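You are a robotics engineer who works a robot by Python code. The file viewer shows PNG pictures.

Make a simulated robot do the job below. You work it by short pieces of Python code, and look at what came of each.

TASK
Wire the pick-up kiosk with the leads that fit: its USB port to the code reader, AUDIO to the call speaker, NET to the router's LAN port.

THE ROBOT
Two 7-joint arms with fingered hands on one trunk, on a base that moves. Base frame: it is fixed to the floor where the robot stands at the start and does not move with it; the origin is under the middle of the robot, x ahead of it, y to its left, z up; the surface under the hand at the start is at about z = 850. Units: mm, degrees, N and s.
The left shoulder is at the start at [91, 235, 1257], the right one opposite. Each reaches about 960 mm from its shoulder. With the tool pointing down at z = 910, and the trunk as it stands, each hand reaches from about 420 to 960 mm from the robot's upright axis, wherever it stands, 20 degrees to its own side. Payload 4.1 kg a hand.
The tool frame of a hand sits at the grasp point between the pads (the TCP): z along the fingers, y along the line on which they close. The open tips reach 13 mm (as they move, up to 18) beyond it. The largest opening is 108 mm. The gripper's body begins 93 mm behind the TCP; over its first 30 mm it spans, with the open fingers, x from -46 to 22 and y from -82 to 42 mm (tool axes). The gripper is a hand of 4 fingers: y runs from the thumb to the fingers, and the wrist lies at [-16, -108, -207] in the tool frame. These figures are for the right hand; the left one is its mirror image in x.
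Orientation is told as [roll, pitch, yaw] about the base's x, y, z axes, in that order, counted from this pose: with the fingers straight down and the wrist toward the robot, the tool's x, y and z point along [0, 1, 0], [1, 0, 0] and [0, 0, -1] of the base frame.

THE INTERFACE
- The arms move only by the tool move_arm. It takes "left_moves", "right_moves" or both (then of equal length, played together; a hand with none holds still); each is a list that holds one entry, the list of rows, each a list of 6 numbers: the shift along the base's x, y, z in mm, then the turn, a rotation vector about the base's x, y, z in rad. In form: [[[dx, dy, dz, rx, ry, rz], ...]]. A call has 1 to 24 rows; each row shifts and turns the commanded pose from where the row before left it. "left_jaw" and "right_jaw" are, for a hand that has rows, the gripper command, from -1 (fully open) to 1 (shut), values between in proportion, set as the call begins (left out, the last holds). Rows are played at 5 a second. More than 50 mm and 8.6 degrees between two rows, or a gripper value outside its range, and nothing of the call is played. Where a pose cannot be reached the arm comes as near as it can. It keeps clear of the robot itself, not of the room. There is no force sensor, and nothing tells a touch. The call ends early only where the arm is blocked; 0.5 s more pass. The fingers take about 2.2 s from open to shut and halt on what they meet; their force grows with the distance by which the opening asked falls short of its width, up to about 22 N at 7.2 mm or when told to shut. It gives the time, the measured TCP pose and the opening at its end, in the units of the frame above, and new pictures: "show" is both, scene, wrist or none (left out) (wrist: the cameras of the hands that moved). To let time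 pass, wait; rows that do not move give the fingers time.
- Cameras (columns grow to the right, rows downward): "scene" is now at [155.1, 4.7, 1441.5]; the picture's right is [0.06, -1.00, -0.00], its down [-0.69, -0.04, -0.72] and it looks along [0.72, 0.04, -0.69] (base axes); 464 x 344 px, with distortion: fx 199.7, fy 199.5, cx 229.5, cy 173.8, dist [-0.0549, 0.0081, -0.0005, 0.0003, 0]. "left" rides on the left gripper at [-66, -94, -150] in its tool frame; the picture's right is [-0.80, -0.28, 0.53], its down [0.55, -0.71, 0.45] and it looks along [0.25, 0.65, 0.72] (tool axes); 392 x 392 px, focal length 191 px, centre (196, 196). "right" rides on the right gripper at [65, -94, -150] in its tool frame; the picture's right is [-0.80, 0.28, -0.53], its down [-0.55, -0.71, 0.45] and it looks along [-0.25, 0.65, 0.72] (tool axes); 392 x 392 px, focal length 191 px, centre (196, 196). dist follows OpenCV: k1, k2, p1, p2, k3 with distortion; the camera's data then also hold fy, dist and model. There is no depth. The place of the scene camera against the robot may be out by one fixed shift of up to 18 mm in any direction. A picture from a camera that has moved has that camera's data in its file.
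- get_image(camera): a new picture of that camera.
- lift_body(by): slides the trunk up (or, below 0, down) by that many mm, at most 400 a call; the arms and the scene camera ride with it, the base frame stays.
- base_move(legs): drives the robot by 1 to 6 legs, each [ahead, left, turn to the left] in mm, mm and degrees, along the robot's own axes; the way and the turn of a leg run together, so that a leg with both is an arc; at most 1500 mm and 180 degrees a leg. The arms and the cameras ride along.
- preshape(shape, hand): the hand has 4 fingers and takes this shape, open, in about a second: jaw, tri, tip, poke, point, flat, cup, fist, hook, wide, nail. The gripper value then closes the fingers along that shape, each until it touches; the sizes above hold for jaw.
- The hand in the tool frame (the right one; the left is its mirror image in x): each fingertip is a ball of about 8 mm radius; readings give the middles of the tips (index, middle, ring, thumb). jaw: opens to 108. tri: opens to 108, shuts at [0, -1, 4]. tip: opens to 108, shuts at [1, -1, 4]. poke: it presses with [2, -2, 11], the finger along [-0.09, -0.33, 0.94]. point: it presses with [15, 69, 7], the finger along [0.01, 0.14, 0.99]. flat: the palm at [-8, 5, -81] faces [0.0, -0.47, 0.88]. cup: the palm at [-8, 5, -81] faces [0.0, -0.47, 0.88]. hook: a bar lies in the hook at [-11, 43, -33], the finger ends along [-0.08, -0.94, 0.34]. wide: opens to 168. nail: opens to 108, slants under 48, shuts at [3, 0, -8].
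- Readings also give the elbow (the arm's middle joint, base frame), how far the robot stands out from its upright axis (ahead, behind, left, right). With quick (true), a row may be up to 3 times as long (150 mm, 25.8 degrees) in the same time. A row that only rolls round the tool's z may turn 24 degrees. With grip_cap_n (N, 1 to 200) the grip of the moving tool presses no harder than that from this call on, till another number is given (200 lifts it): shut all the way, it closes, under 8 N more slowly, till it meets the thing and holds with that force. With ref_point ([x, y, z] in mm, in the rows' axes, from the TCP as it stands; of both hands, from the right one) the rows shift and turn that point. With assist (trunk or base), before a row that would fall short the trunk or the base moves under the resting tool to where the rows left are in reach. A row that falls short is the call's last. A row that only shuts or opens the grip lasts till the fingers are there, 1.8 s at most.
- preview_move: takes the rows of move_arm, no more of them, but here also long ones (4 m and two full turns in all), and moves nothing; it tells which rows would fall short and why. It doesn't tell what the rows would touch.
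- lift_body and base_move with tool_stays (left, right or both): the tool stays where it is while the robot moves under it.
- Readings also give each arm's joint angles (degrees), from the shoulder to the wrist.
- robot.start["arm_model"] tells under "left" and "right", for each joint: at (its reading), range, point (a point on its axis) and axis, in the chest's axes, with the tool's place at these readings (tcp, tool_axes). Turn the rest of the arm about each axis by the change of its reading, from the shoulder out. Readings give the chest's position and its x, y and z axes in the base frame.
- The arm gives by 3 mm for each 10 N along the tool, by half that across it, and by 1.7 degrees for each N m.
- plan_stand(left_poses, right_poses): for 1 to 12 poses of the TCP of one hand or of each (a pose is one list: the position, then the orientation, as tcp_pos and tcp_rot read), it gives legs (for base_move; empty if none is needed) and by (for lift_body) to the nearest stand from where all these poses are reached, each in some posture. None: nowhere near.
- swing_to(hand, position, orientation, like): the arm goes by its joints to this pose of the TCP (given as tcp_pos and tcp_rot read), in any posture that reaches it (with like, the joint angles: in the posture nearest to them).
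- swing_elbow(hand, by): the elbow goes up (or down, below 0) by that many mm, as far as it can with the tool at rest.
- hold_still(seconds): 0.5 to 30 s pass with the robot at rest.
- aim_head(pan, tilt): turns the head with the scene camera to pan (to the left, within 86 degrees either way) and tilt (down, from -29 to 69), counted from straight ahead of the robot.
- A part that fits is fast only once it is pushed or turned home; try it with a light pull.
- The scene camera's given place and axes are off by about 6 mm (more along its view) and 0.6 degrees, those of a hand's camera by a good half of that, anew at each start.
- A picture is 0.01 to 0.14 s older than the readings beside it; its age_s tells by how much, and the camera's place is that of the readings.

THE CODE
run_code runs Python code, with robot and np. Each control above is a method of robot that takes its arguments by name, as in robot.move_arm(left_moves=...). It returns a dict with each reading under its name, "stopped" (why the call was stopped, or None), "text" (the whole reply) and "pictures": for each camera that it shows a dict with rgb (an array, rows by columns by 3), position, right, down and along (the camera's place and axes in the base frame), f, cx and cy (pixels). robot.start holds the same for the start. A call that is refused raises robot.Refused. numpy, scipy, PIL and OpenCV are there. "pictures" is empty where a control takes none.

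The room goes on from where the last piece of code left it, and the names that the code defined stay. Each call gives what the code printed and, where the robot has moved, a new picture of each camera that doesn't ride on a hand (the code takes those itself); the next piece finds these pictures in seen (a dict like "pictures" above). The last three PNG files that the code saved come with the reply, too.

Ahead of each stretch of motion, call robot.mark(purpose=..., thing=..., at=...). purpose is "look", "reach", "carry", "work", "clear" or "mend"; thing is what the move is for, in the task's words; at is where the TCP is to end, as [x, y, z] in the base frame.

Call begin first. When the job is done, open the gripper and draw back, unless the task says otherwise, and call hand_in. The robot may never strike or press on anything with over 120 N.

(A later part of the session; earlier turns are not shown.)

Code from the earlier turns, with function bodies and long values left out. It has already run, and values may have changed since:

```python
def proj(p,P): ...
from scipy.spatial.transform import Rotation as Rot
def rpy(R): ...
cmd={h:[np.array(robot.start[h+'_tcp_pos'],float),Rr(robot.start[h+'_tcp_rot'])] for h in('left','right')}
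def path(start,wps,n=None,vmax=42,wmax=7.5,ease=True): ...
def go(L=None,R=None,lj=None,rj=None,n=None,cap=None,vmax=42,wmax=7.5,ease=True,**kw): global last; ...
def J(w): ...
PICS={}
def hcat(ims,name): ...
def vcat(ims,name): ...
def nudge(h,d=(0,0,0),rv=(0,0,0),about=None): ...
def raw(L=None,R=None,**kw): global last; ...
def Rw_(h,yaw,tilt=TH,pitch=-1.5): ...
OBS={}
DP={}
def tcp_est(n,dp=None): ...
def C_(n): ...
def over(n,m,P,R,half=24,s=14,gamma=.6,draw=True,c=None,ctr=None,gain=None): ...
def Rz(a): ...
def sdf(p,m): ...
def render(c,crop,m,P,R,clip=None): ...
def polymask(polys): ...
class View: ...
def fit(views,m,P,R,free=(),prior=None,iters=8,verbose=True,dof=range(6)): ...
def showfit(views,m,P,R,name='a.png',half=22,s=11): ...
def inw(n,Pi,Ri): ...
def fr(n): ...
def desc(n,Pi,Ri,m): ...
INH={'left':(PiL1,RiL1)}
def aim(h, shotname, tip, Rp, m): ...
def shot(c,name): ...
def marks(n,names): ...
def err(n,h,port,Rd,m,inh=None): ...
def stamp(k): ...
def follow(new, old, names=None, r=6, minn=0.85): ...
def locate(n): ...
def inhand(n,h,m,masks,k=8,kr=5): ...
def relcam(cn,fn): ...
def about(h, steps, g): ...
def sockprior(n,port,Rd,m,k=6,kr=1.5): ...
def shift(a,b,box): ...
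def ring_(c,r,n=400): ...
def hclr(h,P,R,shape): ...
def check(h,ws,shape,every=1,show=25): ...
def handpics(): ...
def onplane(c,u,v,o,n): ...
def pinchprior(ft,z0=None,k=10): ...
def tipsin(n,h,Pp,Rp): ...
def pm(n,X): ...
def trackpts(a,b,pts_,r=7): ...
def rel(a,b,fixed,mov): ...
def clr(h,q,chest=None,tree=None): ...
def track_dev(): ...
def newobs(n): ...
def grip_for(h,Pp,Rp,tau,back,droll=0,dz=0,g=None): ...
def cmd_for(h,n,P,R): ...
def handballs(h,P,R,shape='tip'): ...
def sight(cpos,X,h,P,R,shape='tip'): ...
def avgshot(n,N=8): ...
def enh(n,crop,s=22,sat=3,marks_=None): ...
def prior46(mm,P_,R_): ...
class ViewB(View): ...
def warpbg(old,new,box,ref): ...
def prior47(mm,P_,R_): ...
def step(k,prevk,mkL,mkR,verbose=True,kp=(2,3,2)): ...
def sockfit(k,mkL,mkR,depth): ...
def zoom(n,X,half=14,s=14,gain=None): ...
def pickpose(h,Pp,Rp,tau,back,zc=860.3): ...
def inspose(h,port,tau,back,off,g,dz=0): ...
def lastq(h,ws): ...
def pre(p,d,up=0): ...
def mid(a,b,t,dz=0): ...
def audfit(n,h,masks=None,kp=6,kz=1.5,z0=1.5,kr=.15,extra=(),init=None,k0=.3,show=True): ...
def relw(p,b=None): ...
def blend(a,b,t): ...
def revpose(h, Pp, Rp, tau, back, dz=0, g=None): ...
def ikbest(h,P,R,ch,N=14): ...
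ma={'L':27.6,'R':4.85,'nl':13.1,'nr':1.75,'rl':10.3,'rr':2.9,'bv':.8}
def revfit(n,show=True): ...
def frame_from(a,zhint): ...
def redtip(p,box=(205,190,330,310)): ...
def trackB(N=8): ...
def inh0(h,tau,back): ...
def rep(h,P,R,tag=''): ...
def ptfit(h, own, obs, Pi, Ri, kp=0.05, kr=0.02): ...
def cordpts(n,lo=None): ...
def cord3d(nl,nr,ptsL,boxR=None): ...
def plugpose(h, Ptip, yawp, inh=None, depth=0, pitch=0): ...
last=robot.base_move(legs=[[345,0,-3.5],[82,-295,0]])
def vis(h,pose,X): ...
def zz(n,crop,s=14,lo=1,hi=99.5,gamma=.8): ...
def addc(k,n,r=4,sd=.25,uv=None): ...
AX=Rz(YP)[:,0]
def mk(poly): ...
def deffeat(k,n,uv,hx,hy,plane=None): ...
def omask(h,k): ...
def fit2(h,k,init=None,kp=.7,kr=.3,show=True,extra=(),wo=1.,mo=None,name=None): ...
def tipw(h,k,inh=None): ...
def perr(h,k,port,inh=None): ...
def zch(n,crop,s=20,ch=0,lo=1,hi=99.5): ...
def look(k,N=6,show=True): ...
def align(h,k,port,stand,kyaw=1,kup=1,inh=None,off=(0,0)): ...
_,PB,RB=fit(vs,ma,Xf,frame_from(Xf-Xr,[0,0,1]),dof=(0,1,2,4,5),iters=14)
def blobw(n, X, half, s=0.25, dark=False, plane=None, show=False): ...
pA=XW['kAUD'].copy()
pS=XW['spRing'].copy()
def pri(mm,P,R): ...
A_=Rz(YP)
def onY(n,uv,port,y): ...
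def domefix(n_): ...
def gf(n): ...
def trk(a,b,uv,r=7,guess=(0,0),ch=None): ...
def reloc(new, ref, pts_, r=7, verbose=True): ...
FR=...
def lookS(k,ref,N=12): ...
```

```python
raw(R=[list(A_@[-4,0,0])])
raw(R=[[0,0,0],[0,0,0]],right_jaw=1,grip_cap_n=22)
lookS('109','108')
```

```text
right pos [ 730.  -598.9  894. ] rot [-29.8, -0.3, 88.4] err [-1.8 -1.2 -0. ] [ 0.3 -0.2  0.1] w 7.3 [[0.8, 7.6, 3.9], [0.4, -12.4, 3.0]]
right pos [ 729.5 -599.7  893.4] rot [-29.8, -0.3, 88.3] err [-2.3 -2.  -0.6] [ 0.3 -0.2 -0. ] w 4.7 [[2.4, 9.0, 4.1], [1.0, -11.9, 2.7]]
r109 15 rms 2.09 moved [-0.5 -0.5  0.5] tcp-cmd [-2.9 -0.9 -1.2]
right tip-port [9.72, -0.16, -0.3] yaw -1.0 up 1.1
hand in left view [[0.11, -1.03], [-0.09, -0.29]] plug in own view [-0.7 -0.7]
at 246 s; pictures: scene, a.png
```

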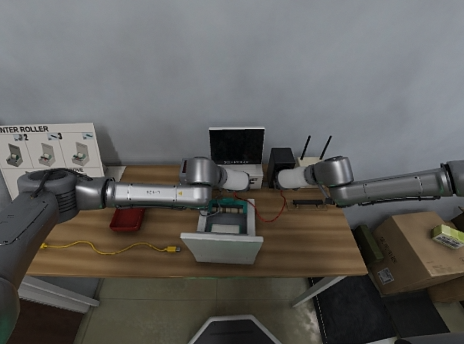

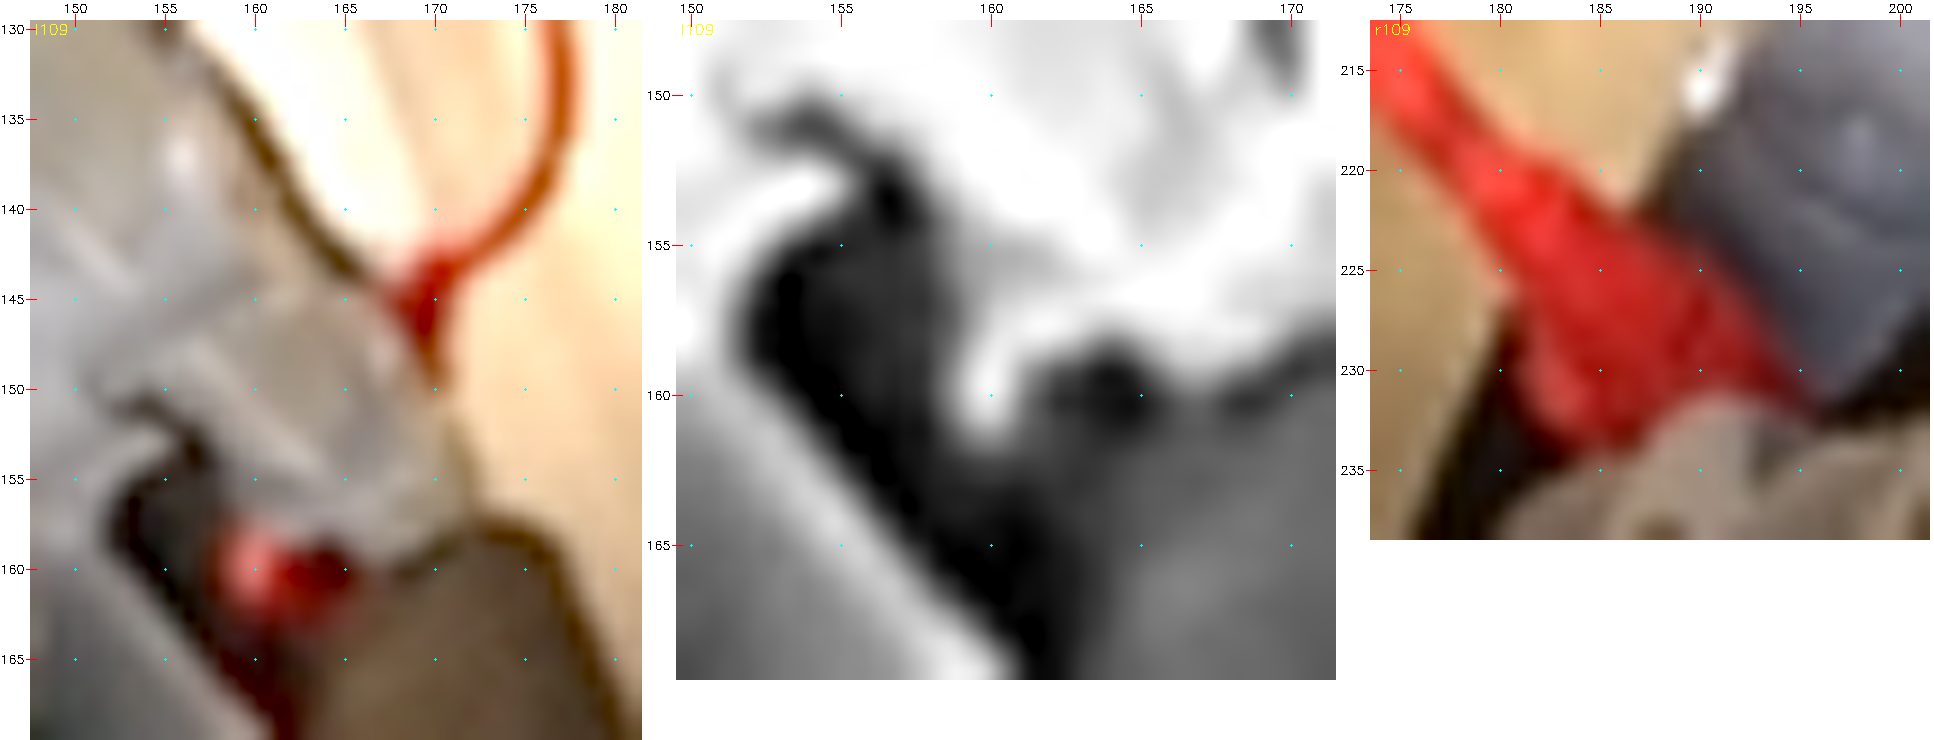

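```python
raw(R=[list(A_@[2.5,0,0])]*3)
lookS('110','109')
```

```text
right pos [ 734.6 -599.4  894.3] rot [-29.6, -0.3, 88.3] err [-4.7 -1.4  0.3] [ 0.3  0.  -0. ] w 4.7 [[2.4, 9.0, 4.1], [1.5, -10.7, 2.4]]
r110 14 rms 5.1 moved [ 4.6  0.1 -0.5] tcp-cmd [-5.8 -0.8 -1.8]
right tip-port [14.32, -0.06, -0.77] yaw -0.9 up 1.2
hand in left view [[-0.87, 2.73], [-0.48, 1.83]] plug in own view [-3.3 -2.8]
at 247 s; pictures: scene, a.png
```

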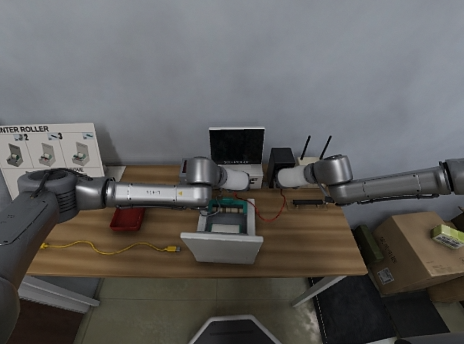

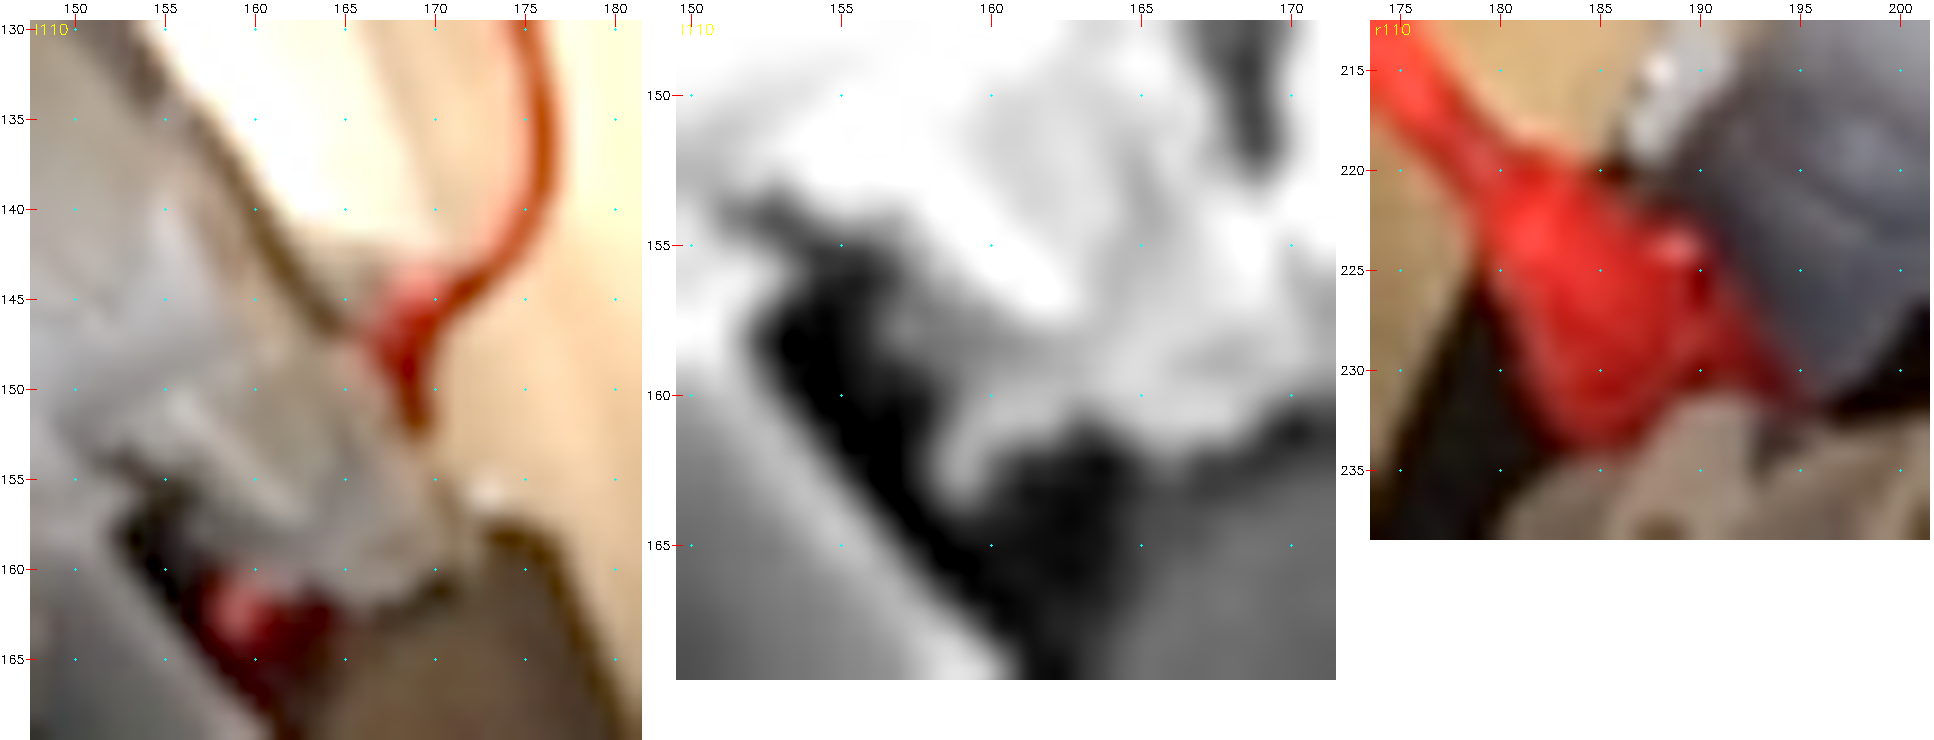

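```python
raw(R=[list(A_@[2,0,0])]);stamp('111');avgshot('l111',8)
raw(R=[list(A_@[-4.5,0,0])]*2);stamp('112');avgshot('l112',8);avgshot('r112',4)
red=lambda n:(lambda im:im[...,0]-im[...,1])(PICS[n].get('rgbf',PICS[n]['rgb']).astype(np.float32))
for k in('111','112'):print(k,'relief',trk('l110','l'+k,(170,146),4,ch=red),'hand',trk('l110','l'+k,(161,154),6))
hcat([zz('l'+k,(148,135,182,172),17,gamma=.6,hi=90) for k in('110','111','112')],'a.png')
```

```text
right pos [ 735.1 -599.1  894.1] rot [-29.5, -0.3, 88.3] err [-6.2 -1.   0.1] [ 0.3  0.1 -0. ] w 5.6 [[1.9, 8.2, 4.5], [0.8, -12.0, 2.9]]
right pos [ 734.3 -598.2  894. ] rot [-30.0, -0.2, 88.2] err [ 2.  -0.5 -0. ] [ 0.2 -0.4 -0.1] w 4.3 [[1.9, 8.2, 4.5], [0.1, -12.1, 3.3]]
111 relief (array([0. , 0.2]), 0.9651749730110168) hand (array([0. , 0.8]), 0.956951916217804)
112 relief (array([ 0.2, -0.9]), 0.9744495749473572) hand (array([-0.2, -1.2]), 0.9462570548057556)
at 249 s; pictures: scene, a.png
```

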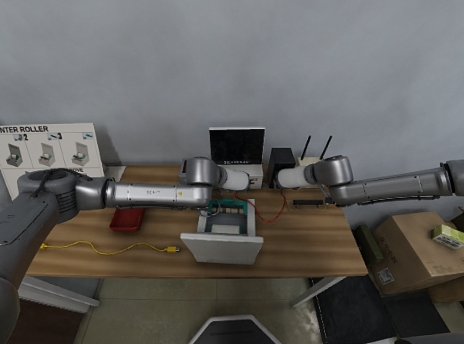

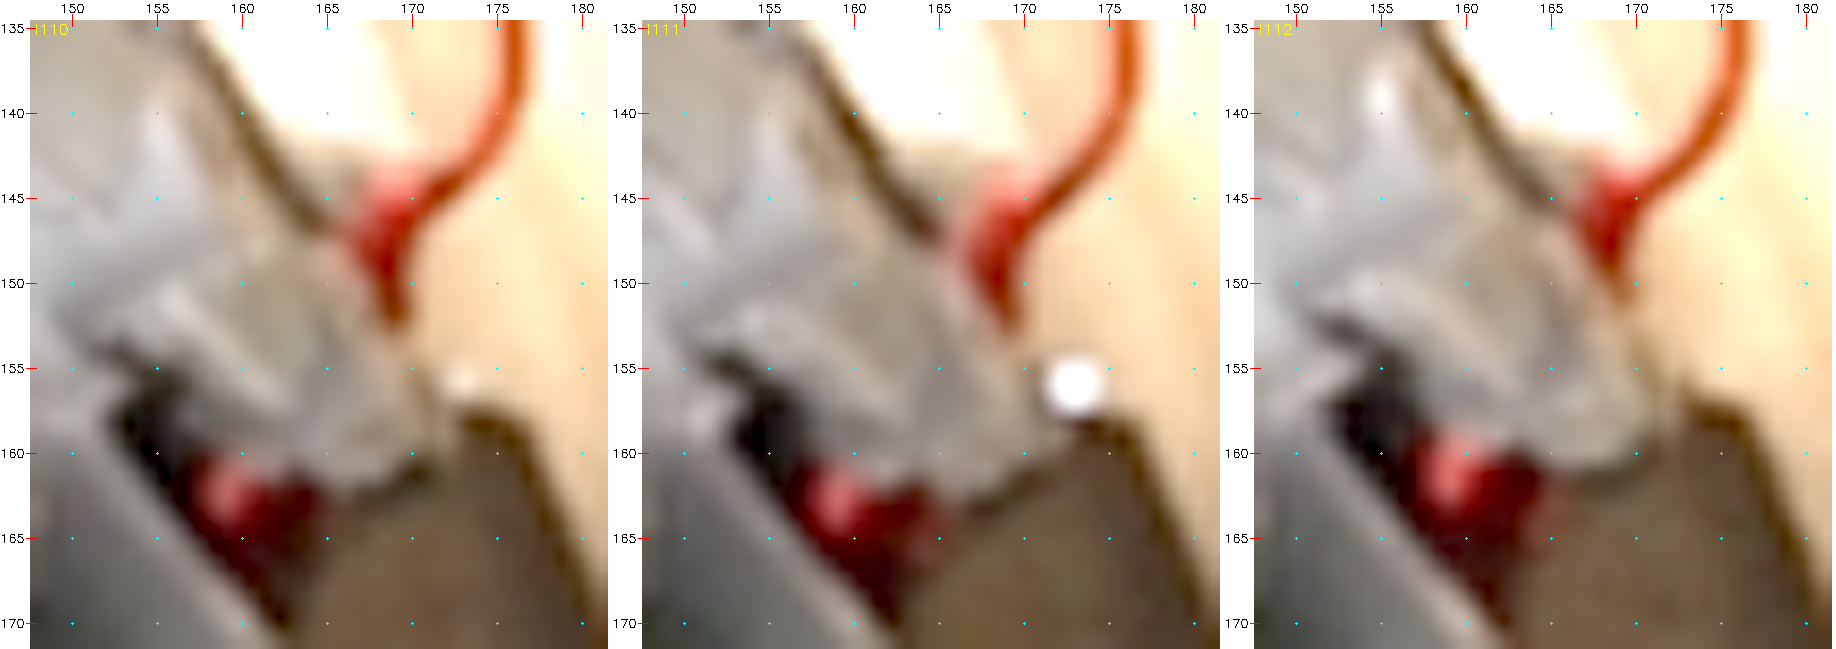

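```python
for k in('104','109','111','112'):
    print(k,[(u,np.round(trk('l110','l'+k,u,r_)[0],2).tolist()) for u,r_ in(((181,184),5),((172,85),6),((186,114),5),((70,137),6),((95,139),5),((192,330),8))])
```

```text
104 [((181, 184), [0.05, -0.46]), ((172, 85), [0.18, -0.31]), ((186, 114), [0.04, -0.39]), ((70, 137), [-0.45, -0.49]), ((95, 139), [-1.14, 3.38]), ((192, 330), [-0.18, -0.38])]
109 [((181, 184), [-0.04, -0.03]), ((172, 85), [-0.09, -0.16]), ((186, 114), [0.13, 0.07]), ((70, 137), [-0.08, -0.14]), ((95, 139), [0.51, -3.64]), ((192, 330), [-0.07, -0.02])]
111 [((181, 184), [0.11, 0.16]), ((172, 85), [0.17, 0.4]), ((186, 114), [0.0, 0.44]), ((70, 137), [0.0, 0.18]), ((95, 139), [0.06, 0.95]), ((192, 330), [0.0, 0.17])]
112 [((181, 184), [-0.03, -0.27]), ((172, 85), [0.27, -0.65]), ((186, 114), [-0.03, -0.82]), ((70, 137), [-0.37, -0.7]), ((95, 139), [-0.01, -1.91]), ((192, 330), [-0.14, -0.79])]
at 249 s; pictures: none, as the robot has not moved
```

```python
RBh=frame_from(RB[:,0],[0,0,1]);gB=grip_for('left',PB,RBh,50,19.5,4,-0.3);print(gB[0],rpy(gB[1]),hclr('left',*gB,'tip'))
preB=pre(gB,20);print(preB[0],hclr('left',*preB,'tip'))
robot.mark(purpose='clear',thing='audio plug in the speaker',at=[724,-597,922])
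raw(R=[list(A_@[1.5,0,0]),[0,0,0],[0,0,0]],right_jaw=J(30))
print(last['right_width'])
assert last['right_width']>20
robot.mark(purpose='mend',thing='audio plug for the kiosk',at=preB[0].round().tolist())
go(L=[cmd_for('left','l103',*preB)],R=[(cmd['right'][0]+[-3,0,14],cmd['right'][1]),(cmd['right'][0]+[-10,0,28],cmd['right'][1])],lj=J(24),n=4)
print(last['left_fingertips'],clr('left',np.array(last['left_joint angles'])))
look('113')
```

```text
[ 723.  -422.5  875.1] [ 12.    3.2 -97.8] {'kiosk': (9, 9), 'speaker': (93, 10), 'reader': (90, 5), 'router': (215, 10), 'roller': (167, 2), 'printer': (28, 12), 'lid': (132, 15)}
[ 718.7 -423.   894.6] {'kiosk': (14, 6), 'speaker': (94, 10), 'reader': (93, 5), 'router': (218, 10), 'roller': (170, 2), 'printer': (25, 2), 'lid': (128, 15)}
right pos [ 733.9 -598.1  894. ] rot [-29.9, -0.2, 88.2] err [ 0.1 -0.3 -0. ] [ 0.2 -0.3 -0.1] w 31.0 [[0.1, 23.4, 4.9], [-1.4, -23.9, 2.8]]
31.0
left n 4 pos [ 717.1 -422.2  894.9] rot [12.2, 2.9, -97.9] err [-0.7  0.3  0.2] [-0.4 -0.1 -0.1] w 21.7
right n 4 pos [ 723.6 -599.8  922. ] rot [-30.0, -0.3, 88.3] err [-0.2 -2.  -0. ] [ 0.3 -0.4 -0. ] w 31.9
[[0.1, 18.9, 4.0], [9.8, -5.0, -51.2], [26.9, -7.7, -59.8], [1.4, -20.6, 3.0]] [203, 89, 87, 164, 187, 114]
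['kLabU', 'scrT0', 'spkU', 'spkS', 'spkB']
l113 5 dp [ 0.5 -0.4  0.7] rms 0.35 tcp-cmd [ 0.2 -0.9  0.7]
['spBr2']
at 251 s; pictures: scene, a.png
```

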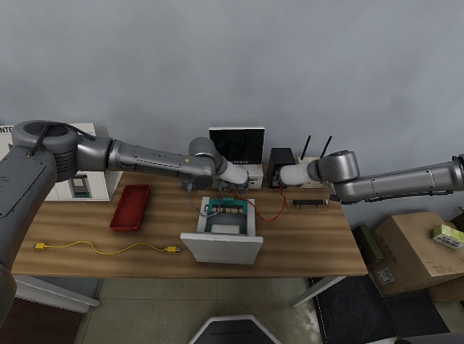

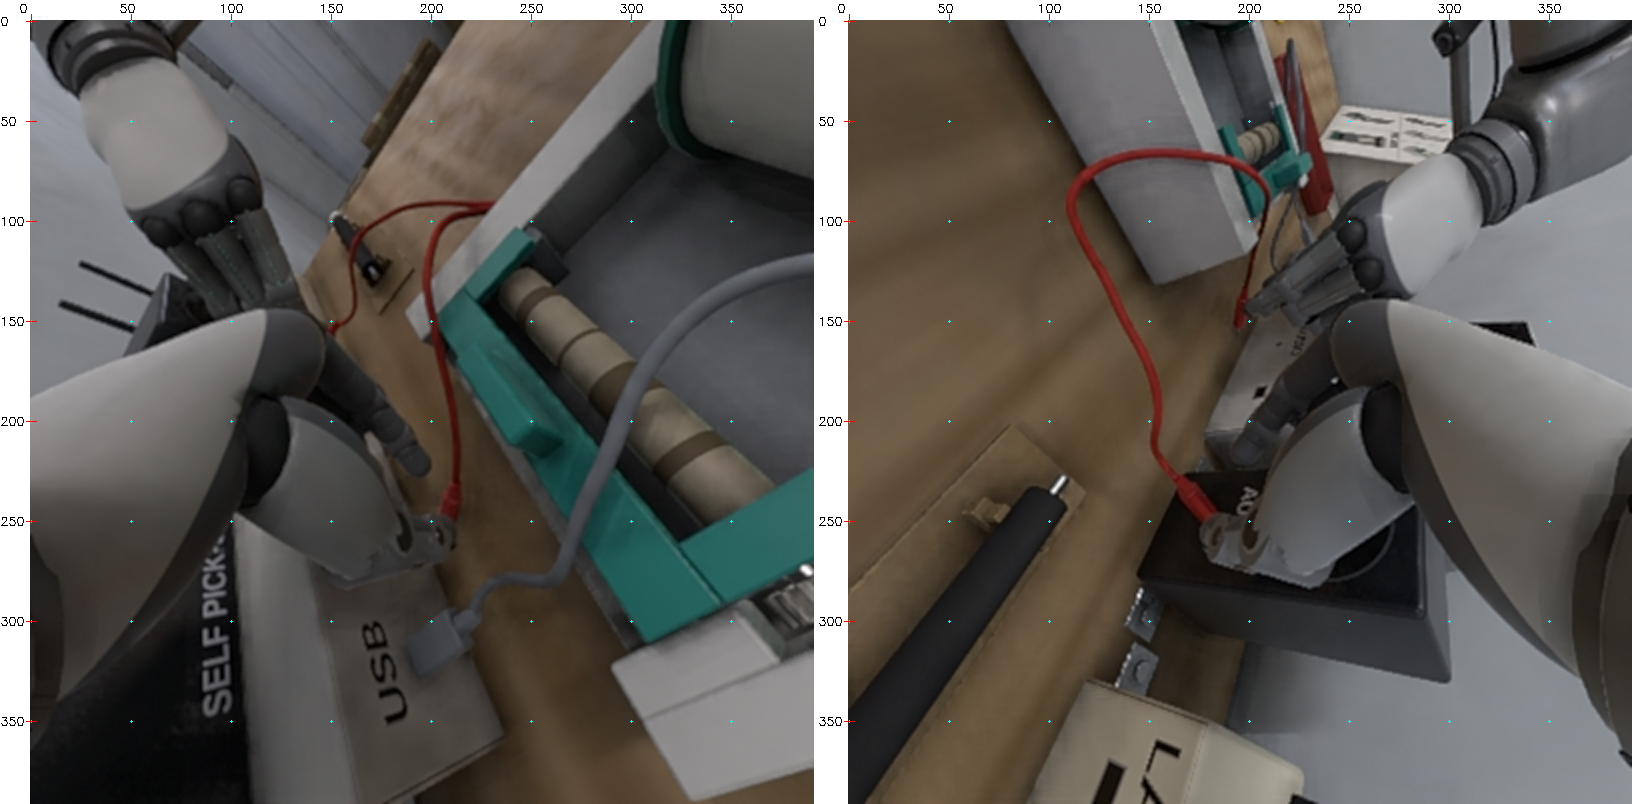

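```python
for k,r_ in(('kAUD',3),('kNET',5)):print(addc(k,'r113',r_,.2))
print(addc('rtLAN','r113',11,.4) if False else '');locate('r113')
vcat([hcat([zz('r113',(180,125,225,170),15,gamma=.7),zz('l113',(185,215,230,260),15,gamma=.7)],None)],'a.png')
mL=[[(190,246),(202,245),(207,249),(212,253),(214,275),(185,275)],[(185,210),(201,216),(201,228),(190,230)]]
mR=[[(199,134),(215,125),(215,160),(201,147),(197.8,141)]]
vs=[View('l113',mL,rgb=PICS['l113']['rgbf']),View('r113',mR,rgb=PICS['r113']['rgbf'])]
def pri(mm,P,R): return np.r_[(P-PB)*.7,Rot.from_matrix(RB.T@R).as_rotvec()*57*.7]
_,PB2,RB2=fit(vs,ma,PB,RB,prior=pri,dof=(0,1,2,4,5),iters=14)
print('pinch',PB-RB[:,0]*19.5,PB2-RB2[:,0]*19.5);showfit(vs,ma,PB2,RB2,name='b.png')
```

```text
[ 0.1 -0.3]
[-0.2 -0.3]

r113 3 dp [ 0.9  0.4 -0.4] rms 0.43 tcp-cmd [-0.9 -1.5 -1. ]
it 6 P [738.37, -423.1, 859.1] rpy [-1.4, 35.6, -2.3] {} sd [0.19, 0.14, 0.09, 0.09, 0.14]
pinch [ 723.  -422.3  871.2] [ 722.5 -422.4  870.5]
at 251 s; pictures: a.png, b.png
```

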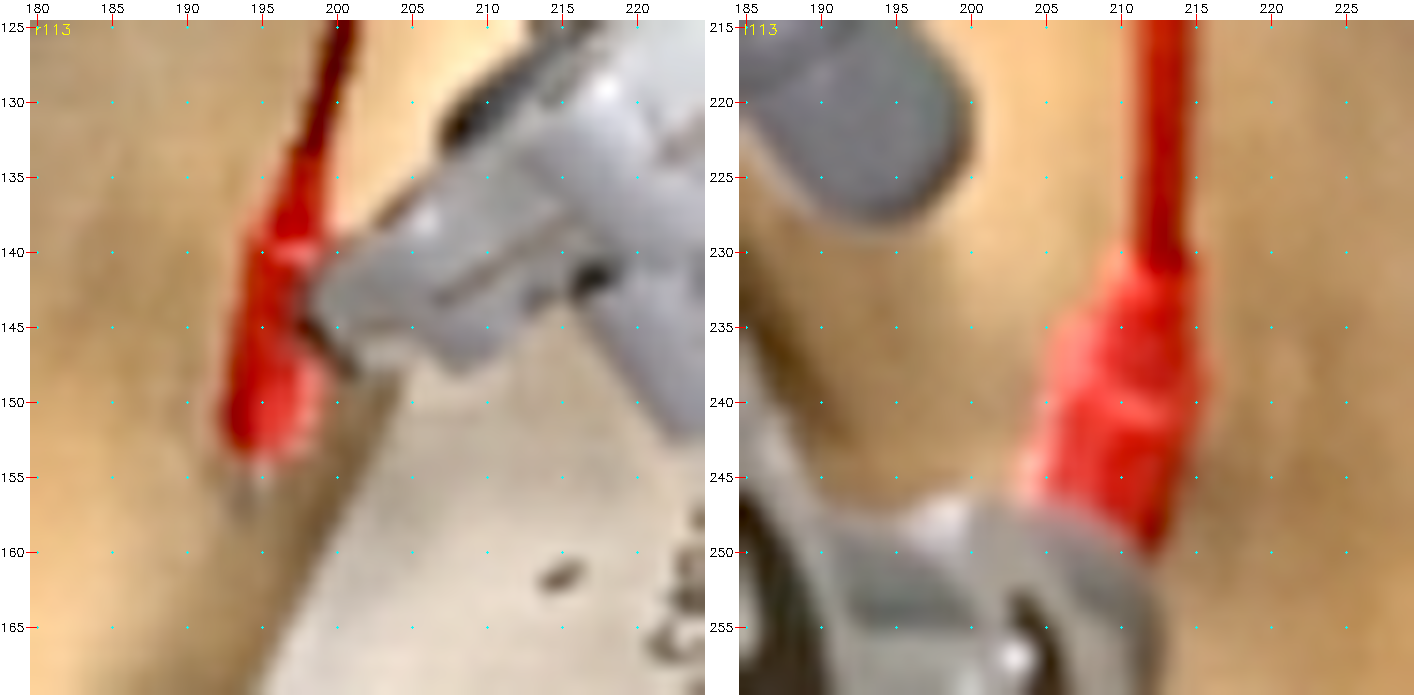

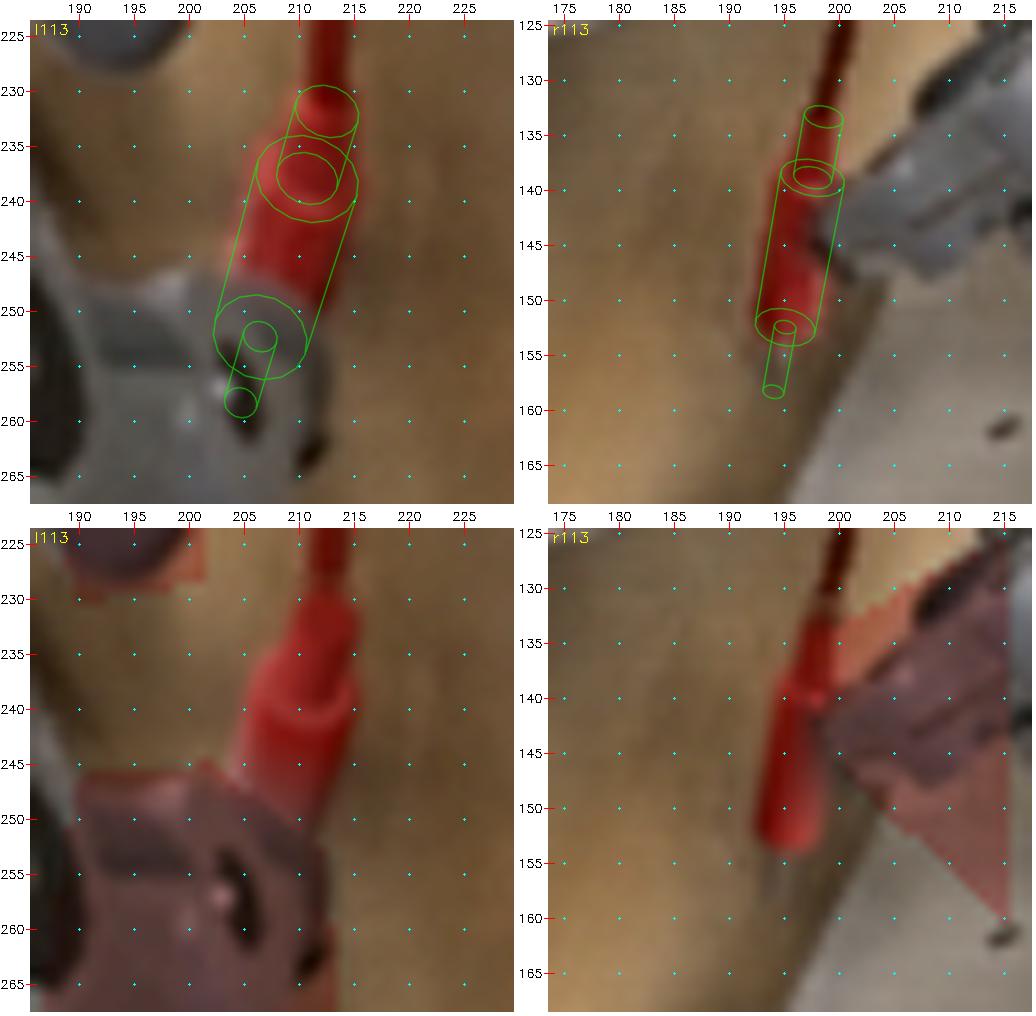

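```python
PBm=(PB+2*PB2)/3;RBm=frame_from(RB[:,0]+2*RB2[:,0],[0,0,1])
gB=grip_for('left',PBm,RBm,48.5,19.5,3,-1.0);print(gB[0],rpy(gB[1]),hclr('left',*gB,'tip'))
robot.mark(purpose='mend',thing='audio plug for the kiosk',at=gB[0].round().tolist())
go(L=[cmd_for('left','l113',*gB)],n=3)
look('114',show=False)
for k,r_ in(('kAUD',3),('kNET',5)):print(addc(k,'r114',r_,.2))
locate('r114')
Pt,Rt_=tcp_est('l114');ftw=Pt+np.array(last['left_fingertips'])[[0,3]]@Rt_.T;print('tips in plug',(ftw-PBm)@RBm,last['left_fingertips'], Pt-gB[0])
hcat([over('r114',ma,PBm,RBm,24,14),over('l114',ma,PBm,RBm,24,14)],'a.png')
```

```text
[ 722.2 -422.5  874. ] [ 12.1   2.4 -95.1] {'kiosk': (9, 6), 'speaker': (94, 10), 'reader': (91, 5), 'router': (216, 10), 'roller': (166, 2), 'printer': (27, 5), 'lid': (127, 15)}
left n 3 pos [ 721.7 -421.   872.6] rot [11.7, 2.8, -94.7] err [-0.3  0.7 -0.7] [0.1 0.3 0.3] w 21.7
['kLabU', 'spkU', 'spkS', 'spkB']
l114 4 dp [ 0.4 -1.1  0.5] rms 0.31 tcp-cmd [ 1.  -0.5 -0.6]
['spBr1', 'spBr2']
r114 2 dp [0.  0.9 0.5] rms 0.66 tcp-cmd [-1.8 -1.3 -0.3]
[ 0.4 -0.6]
[ 0.1 -0.7]
r114 4 dp [ 1.1  1.  -0.5] rms 0.7 tcp-cmd [-0.6 -1.2 -1.3]
tips in plug [[-17.3 -18.5  -1.8]
 [-17.5  20.9   2. ]] [[0.1, 18.9, 4.0], [9.8, -5.0, -51.2], [26.9, -7.7, -59.8], [1.4, -20.6, 3.0]] [ 0.8  0.4 -1.3]
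at 253 s; pictures: scene, a.png
```

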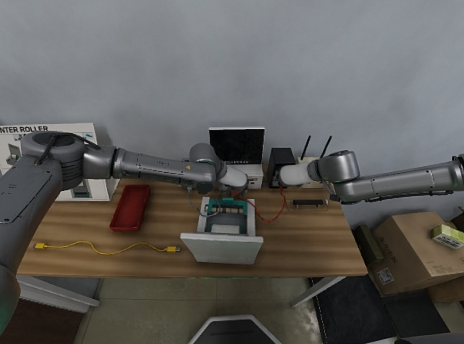

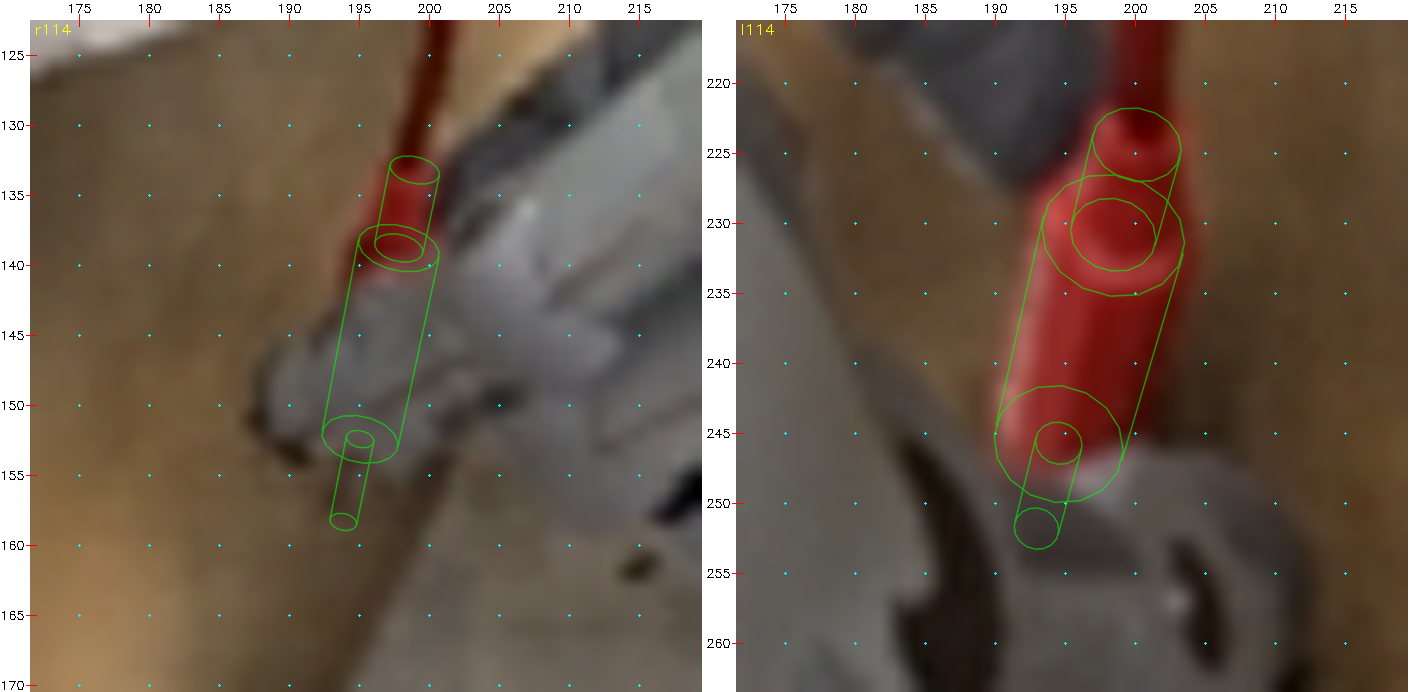

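```python
d=RBm@np.array([-1.3,-0.9,0.2])
raw(L=[list(d),[0,0,0],[0,0,0]],left_jaw=1,grip_cap_n=17)
def lookK(k,N=8):
    stamp(k);avgshot('l'+k,N);avgshot('r'+k,N);newobs('l'+k);newobs('r'+k)
    for kk,r_ in(('kAUD',3),('kNET',5)):
        try:
            e=addc(kk,'r'+k,r_,.2)
            if np.abs(e).max()>1.5:OBS[kk].pop('r'+k)
        except Exception as ex:print(ex)
    locate('l'+k);locate('r'+k)
lookK('115')
Pt,Rt_=tcp_est('l115');ftw=Pt+np.array(last['left_fingertips'])[[0,3]]@Rt_.T;print('tips in plug',(ftw-PBm)@RBm)
hcat([over('r115',ma,PBm,RBm,24,14),over('l115',ma,PBm,RBm,24,14)],'a.png')
```

```text
left pos [ 721.6 -422.   873.9] rot [11.7, 2.8, -94.7] err [ 0.6  0.5 -0.4] [0.1 0.3 0.3] w 6.2 [[-1.5, 8.9, 4.0], [-0.2, -14.2, 3.2]]
l115 4 dp [ 0.  -0.7  0.3] rms 0.28 tcp-cmd [ 1.3 -0.3 -0.3]
r115 4 dp [ 1.1  0.8 -0.4] rms 0.58 tcp-cmd [-0.6 -1.2 -1.2]
tips in plug [[-19.7  -9.2  -1.9]
 [-19.6  13.8   0.9]]
at 254 s; pictures: scene, a.png
```

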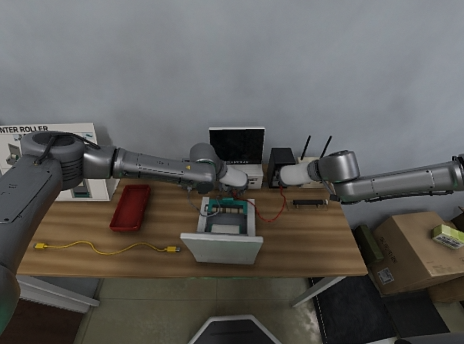

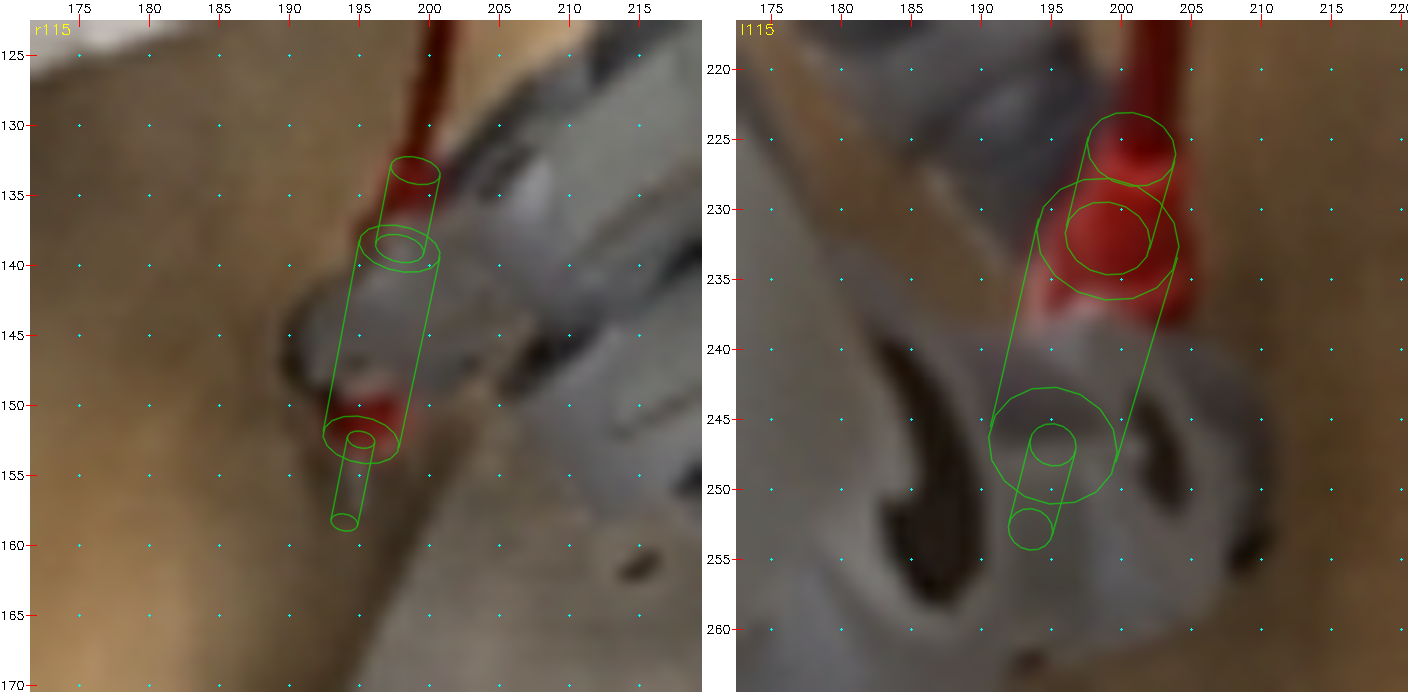

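```python
Pt,Rt_=tcp_est('l115');gp=np.array([-0.9,-2.3,3.6]);pin=Pt+Rt_@gp;print(pin)
def pinchpose(p,lean,yaw=-92.4): 
    R=Rw_('left',yaw,lean,0);return np.array(p)-R@gp,R
w1=pinchpose([715,-421,862.4],5,-93.5);w2=pinchpose([716,-424,876],14)
w3=pinchpose(pA-AX*(32.6+6),27)
for w_ in(w1,w2,w3):print(w_[0],{k:v for k,v in hclr('left',*w_,'tip').items() if v[0]<40})
w1,w2,w3=[cmd_for('left','l115',*w_) for w_ in(w1,w2,w3)]
robot.mark(purpose='carry',thing='audio plug for the kiosk',at=w3[0].round().tolist())
r1=path(cmd['left'],[w1],3,ease=False);r2=path(w1,[w2,w3],6)
raw(L=np.r_[r1,np.zeros((1,6)),r2])
lookK('116')
vcat([hcat([zz('r116',(190,125,235,170),15,gamma=.7),zz('l116',(180,210,225,255),15,gamma=.7)],None)],'a.png')
```

```text
[ 722.3 -420.4  870.4]
[ 715.4 -423.3  866.1] {'kiosk': (9, 6), 'printer': (25, 5)}
[ 715.9 -426.3  879.7] {'kiosk': (16, 6), 'printer': (18, 5)}
[ 721.6 -431.7  893.4] {'kiosk': (22, 6), 'printer': (16, 5)}
left pos [ 720.3 -431.2  894.8] rot [27.3, -0.2, -92.6] err [-0.   0.2  1. ] [-0.2 -0.1 -0. ] w 5.1 [[-0.9, 7.9, 4.2], [0.1, -12.3, 2.4]]
l116 6 dp [ 0.8 -0.2 -0.7] rms 0.35 tcp-cmd [ 0.6 -0.9  0.1]
r116 5 dp [ 1.3  0.9 -0.5] rms 0.68 tcp-cmd [-0.4 -1.2 -1.3]
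at 257 s; pictures: scene, a.png
```

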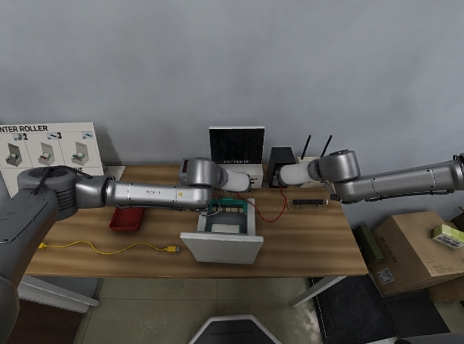

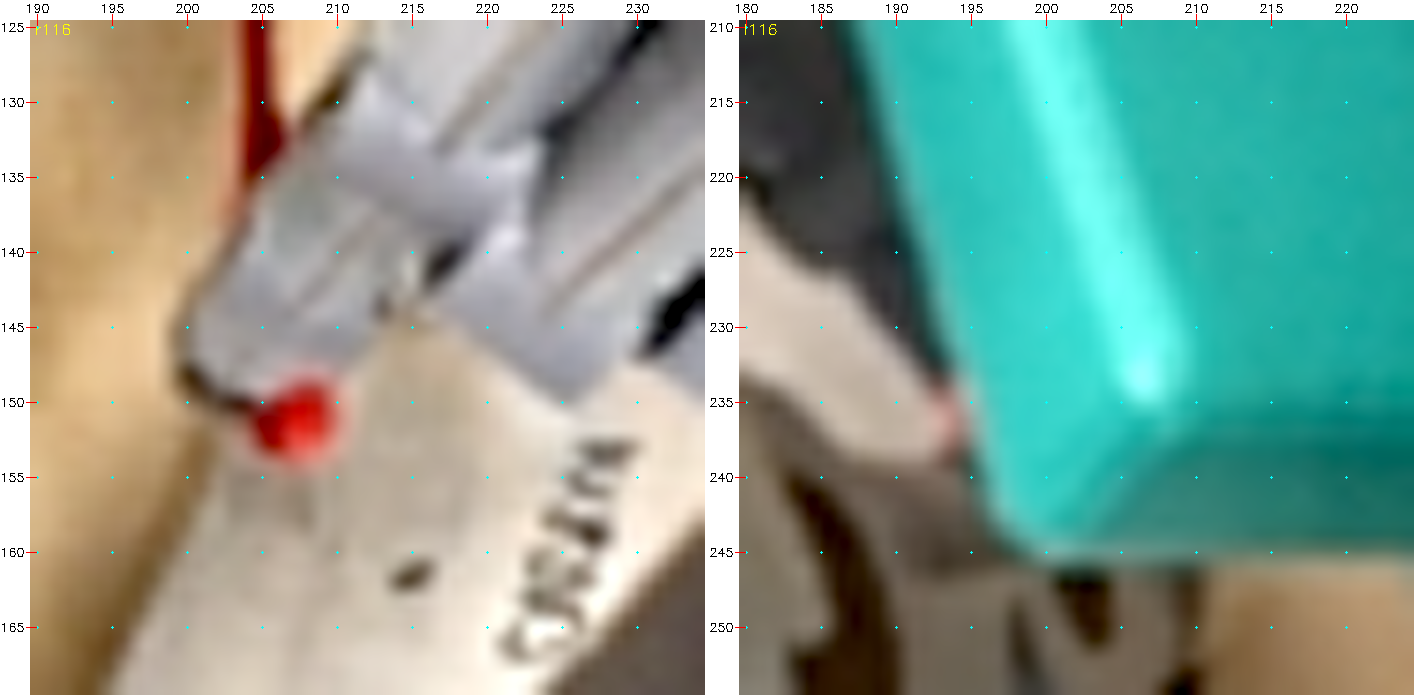

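```python
avgshot('r116',20)
Pi,Ri=inh0('left',38,19.5);Pi=Pi+[0,-2.2,0]
mB=[[(206.5,133),(212,124),(232,124),(232,150),(214,145),(210.5,148.5),(207,148.3),(204.3,150.3),(198,150),(198,142),(203.5,138)],[(212,158),(218,158),(218,164),(212,164)]]
def pinchpri(h,gp,back,kb=2.,kz=1.5,z0=0,ky=3.,kyaw=.5,yaw0=0):
    def pri(mm,P,R):
        t=(gp-P)@R;return np.r_[(t[0]+back)*kb,t[1]*ky,(t[2]-z0)*kz,(R[1,0]*57-yaw0)*kyaw]
    return pri
vv=[View('r116',mB,fr('l116'),rgb=PICS['r116']['rgbf'])]
_,P_,R_=fit(vv,ma,Pi,Ri,prior=pinchpri('left',np.array([-.7,-2.2,3.6]),19.5,kb=.5,kz=.5,kyaw=3),dof=(0,1,2,4,5),iters=20,verbose=False);rep('left',P_,R_);perr('left','116',pA,(P_,R_))
showfit(vv,ma,P_,R_,name='b.png',half=22,s=13)
hcat([zch('r116',(196,143,222,167),28,'y',lo=20),zch('r116',(196,143,222,167),28,2,lo=25)],'a.png')
```

```text
left tau 42.1 yaw 0.1 tips [[-17.6, -10.1, -0.2], [-18.1, 10.1, 1.8]] front [12.3 -2.1 15.8] tip [22.  -2.1 24.6]
left tip-port [-9.2, -0.96, -7.76] yaw -0.4 up -14.8
at 257 s; pictures: b.png, a.png
```

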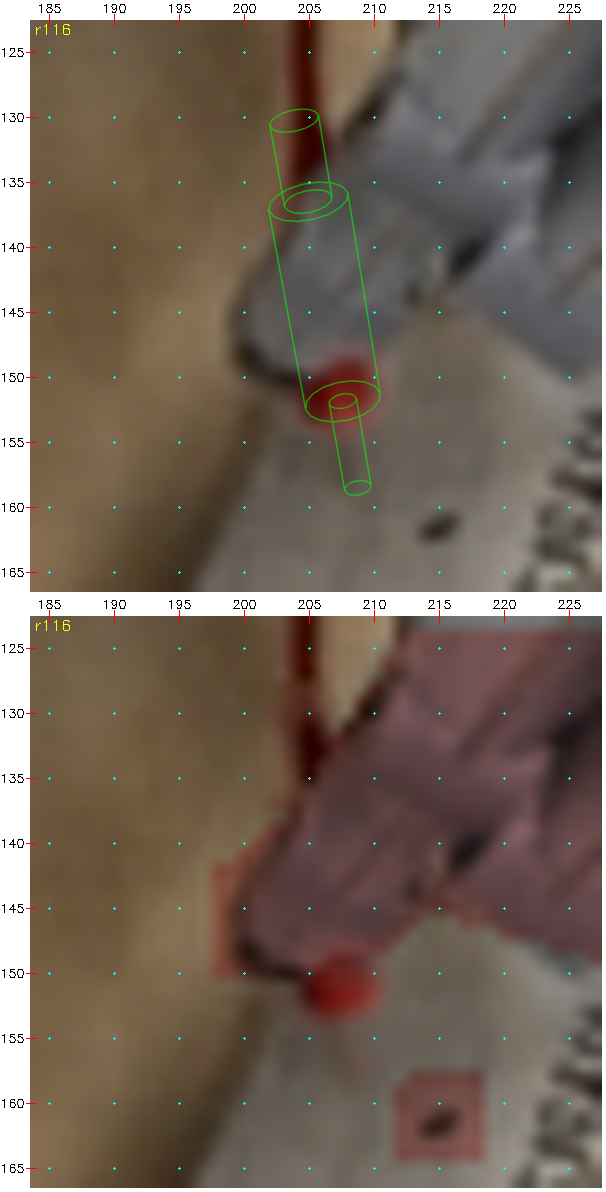

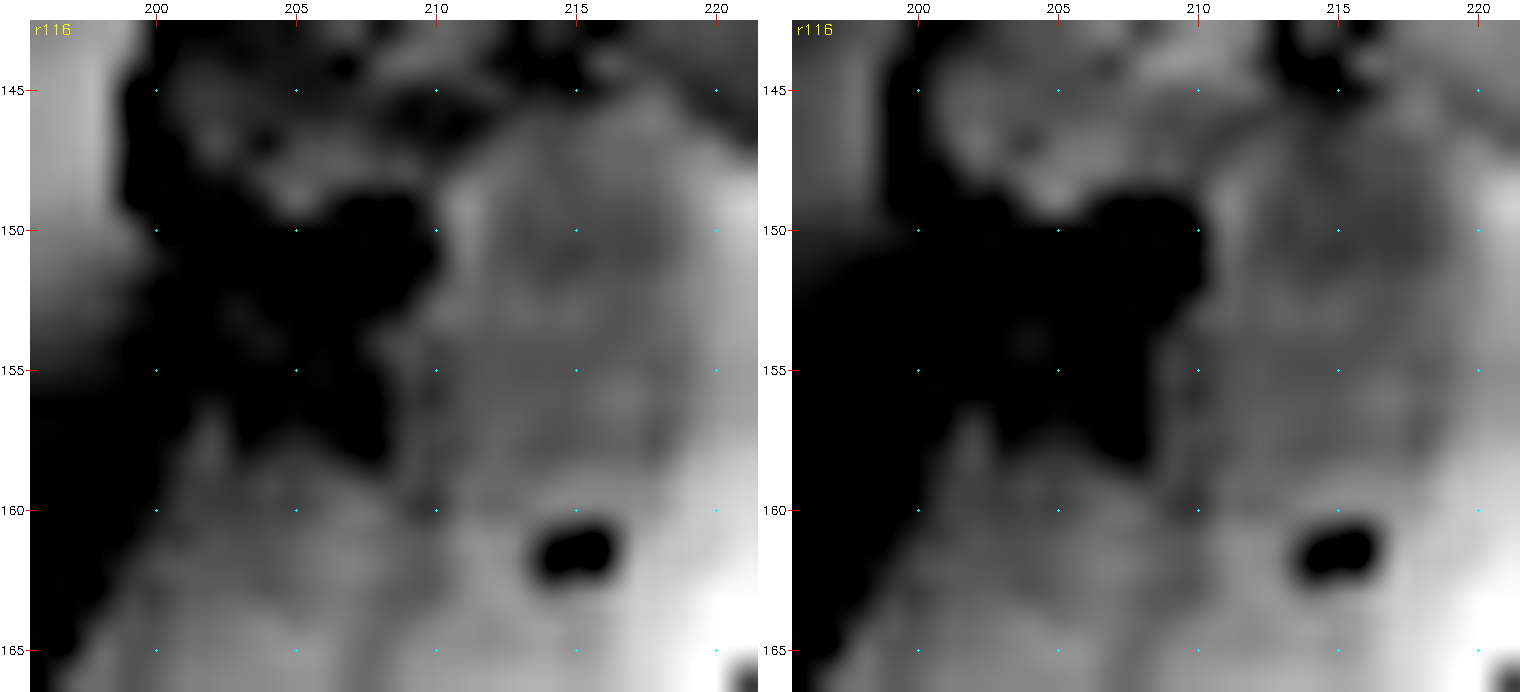

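```python
INH['left']=(P_,R_)
d,rv,g=align('left','116',pA,3.0,kyaw=0,kup=.2,off=(0,.3));ws=nudge('left',d,rv,g);print(d,rv,{k:v for k,v in hclr('left',*ws[0],'tip').items() if v[0]<40})
robot.mark(purpose='work',thing='audio plug into the kiosk AUDIO port',at=ws[0][0].round().tolist())
go(L=ws,n=2);print(last['left_fingertips'],clr('left',np.array(last['left_joint angles'])))
lookK('117',16)
vcat([hcat([zz('r117',(192,125,232,170),15,gamma=.7),zz('l117',(180,210,225,255),15,gamma=.7)],None),zch('r117',(200,145,226,169),24,'y',lo=8)],'a.png')
```

```text
left tip-port [-9.2, -0.96, -7.76] yaw -0.4 up -14.8
[6.2 0.7 8.1] [-0.1 -3.   0. ] {'kiosk': (24, 6), 'printer': (21, 13)}
left n 2 pos [ 724.7 -431.2  899.5] rot [30.3, -0.2, -92.5] err [-1.3 -0.6 -0.7] [-0.2 -0.1  0.1] w 5.1
[[-0.9, 7.9, 4.2], [9.5, -1.0, -62.9], [26.9, -5.0, -70.8], [0.1, -12.3, 2.4]] [192, 36, 35, 101, 147, 75]
l117 6 dp [ 0.7 -0.   0.2] rms 0.36 tcp-cmd [ 0.2 -1.  -0.4]
r117 5 dp [ 1.4  1.  -0.6] rms 0.58 tcp-cmd [-0.4 -1.  -1.3]
at 257 s; pictures: scene, a.png
```

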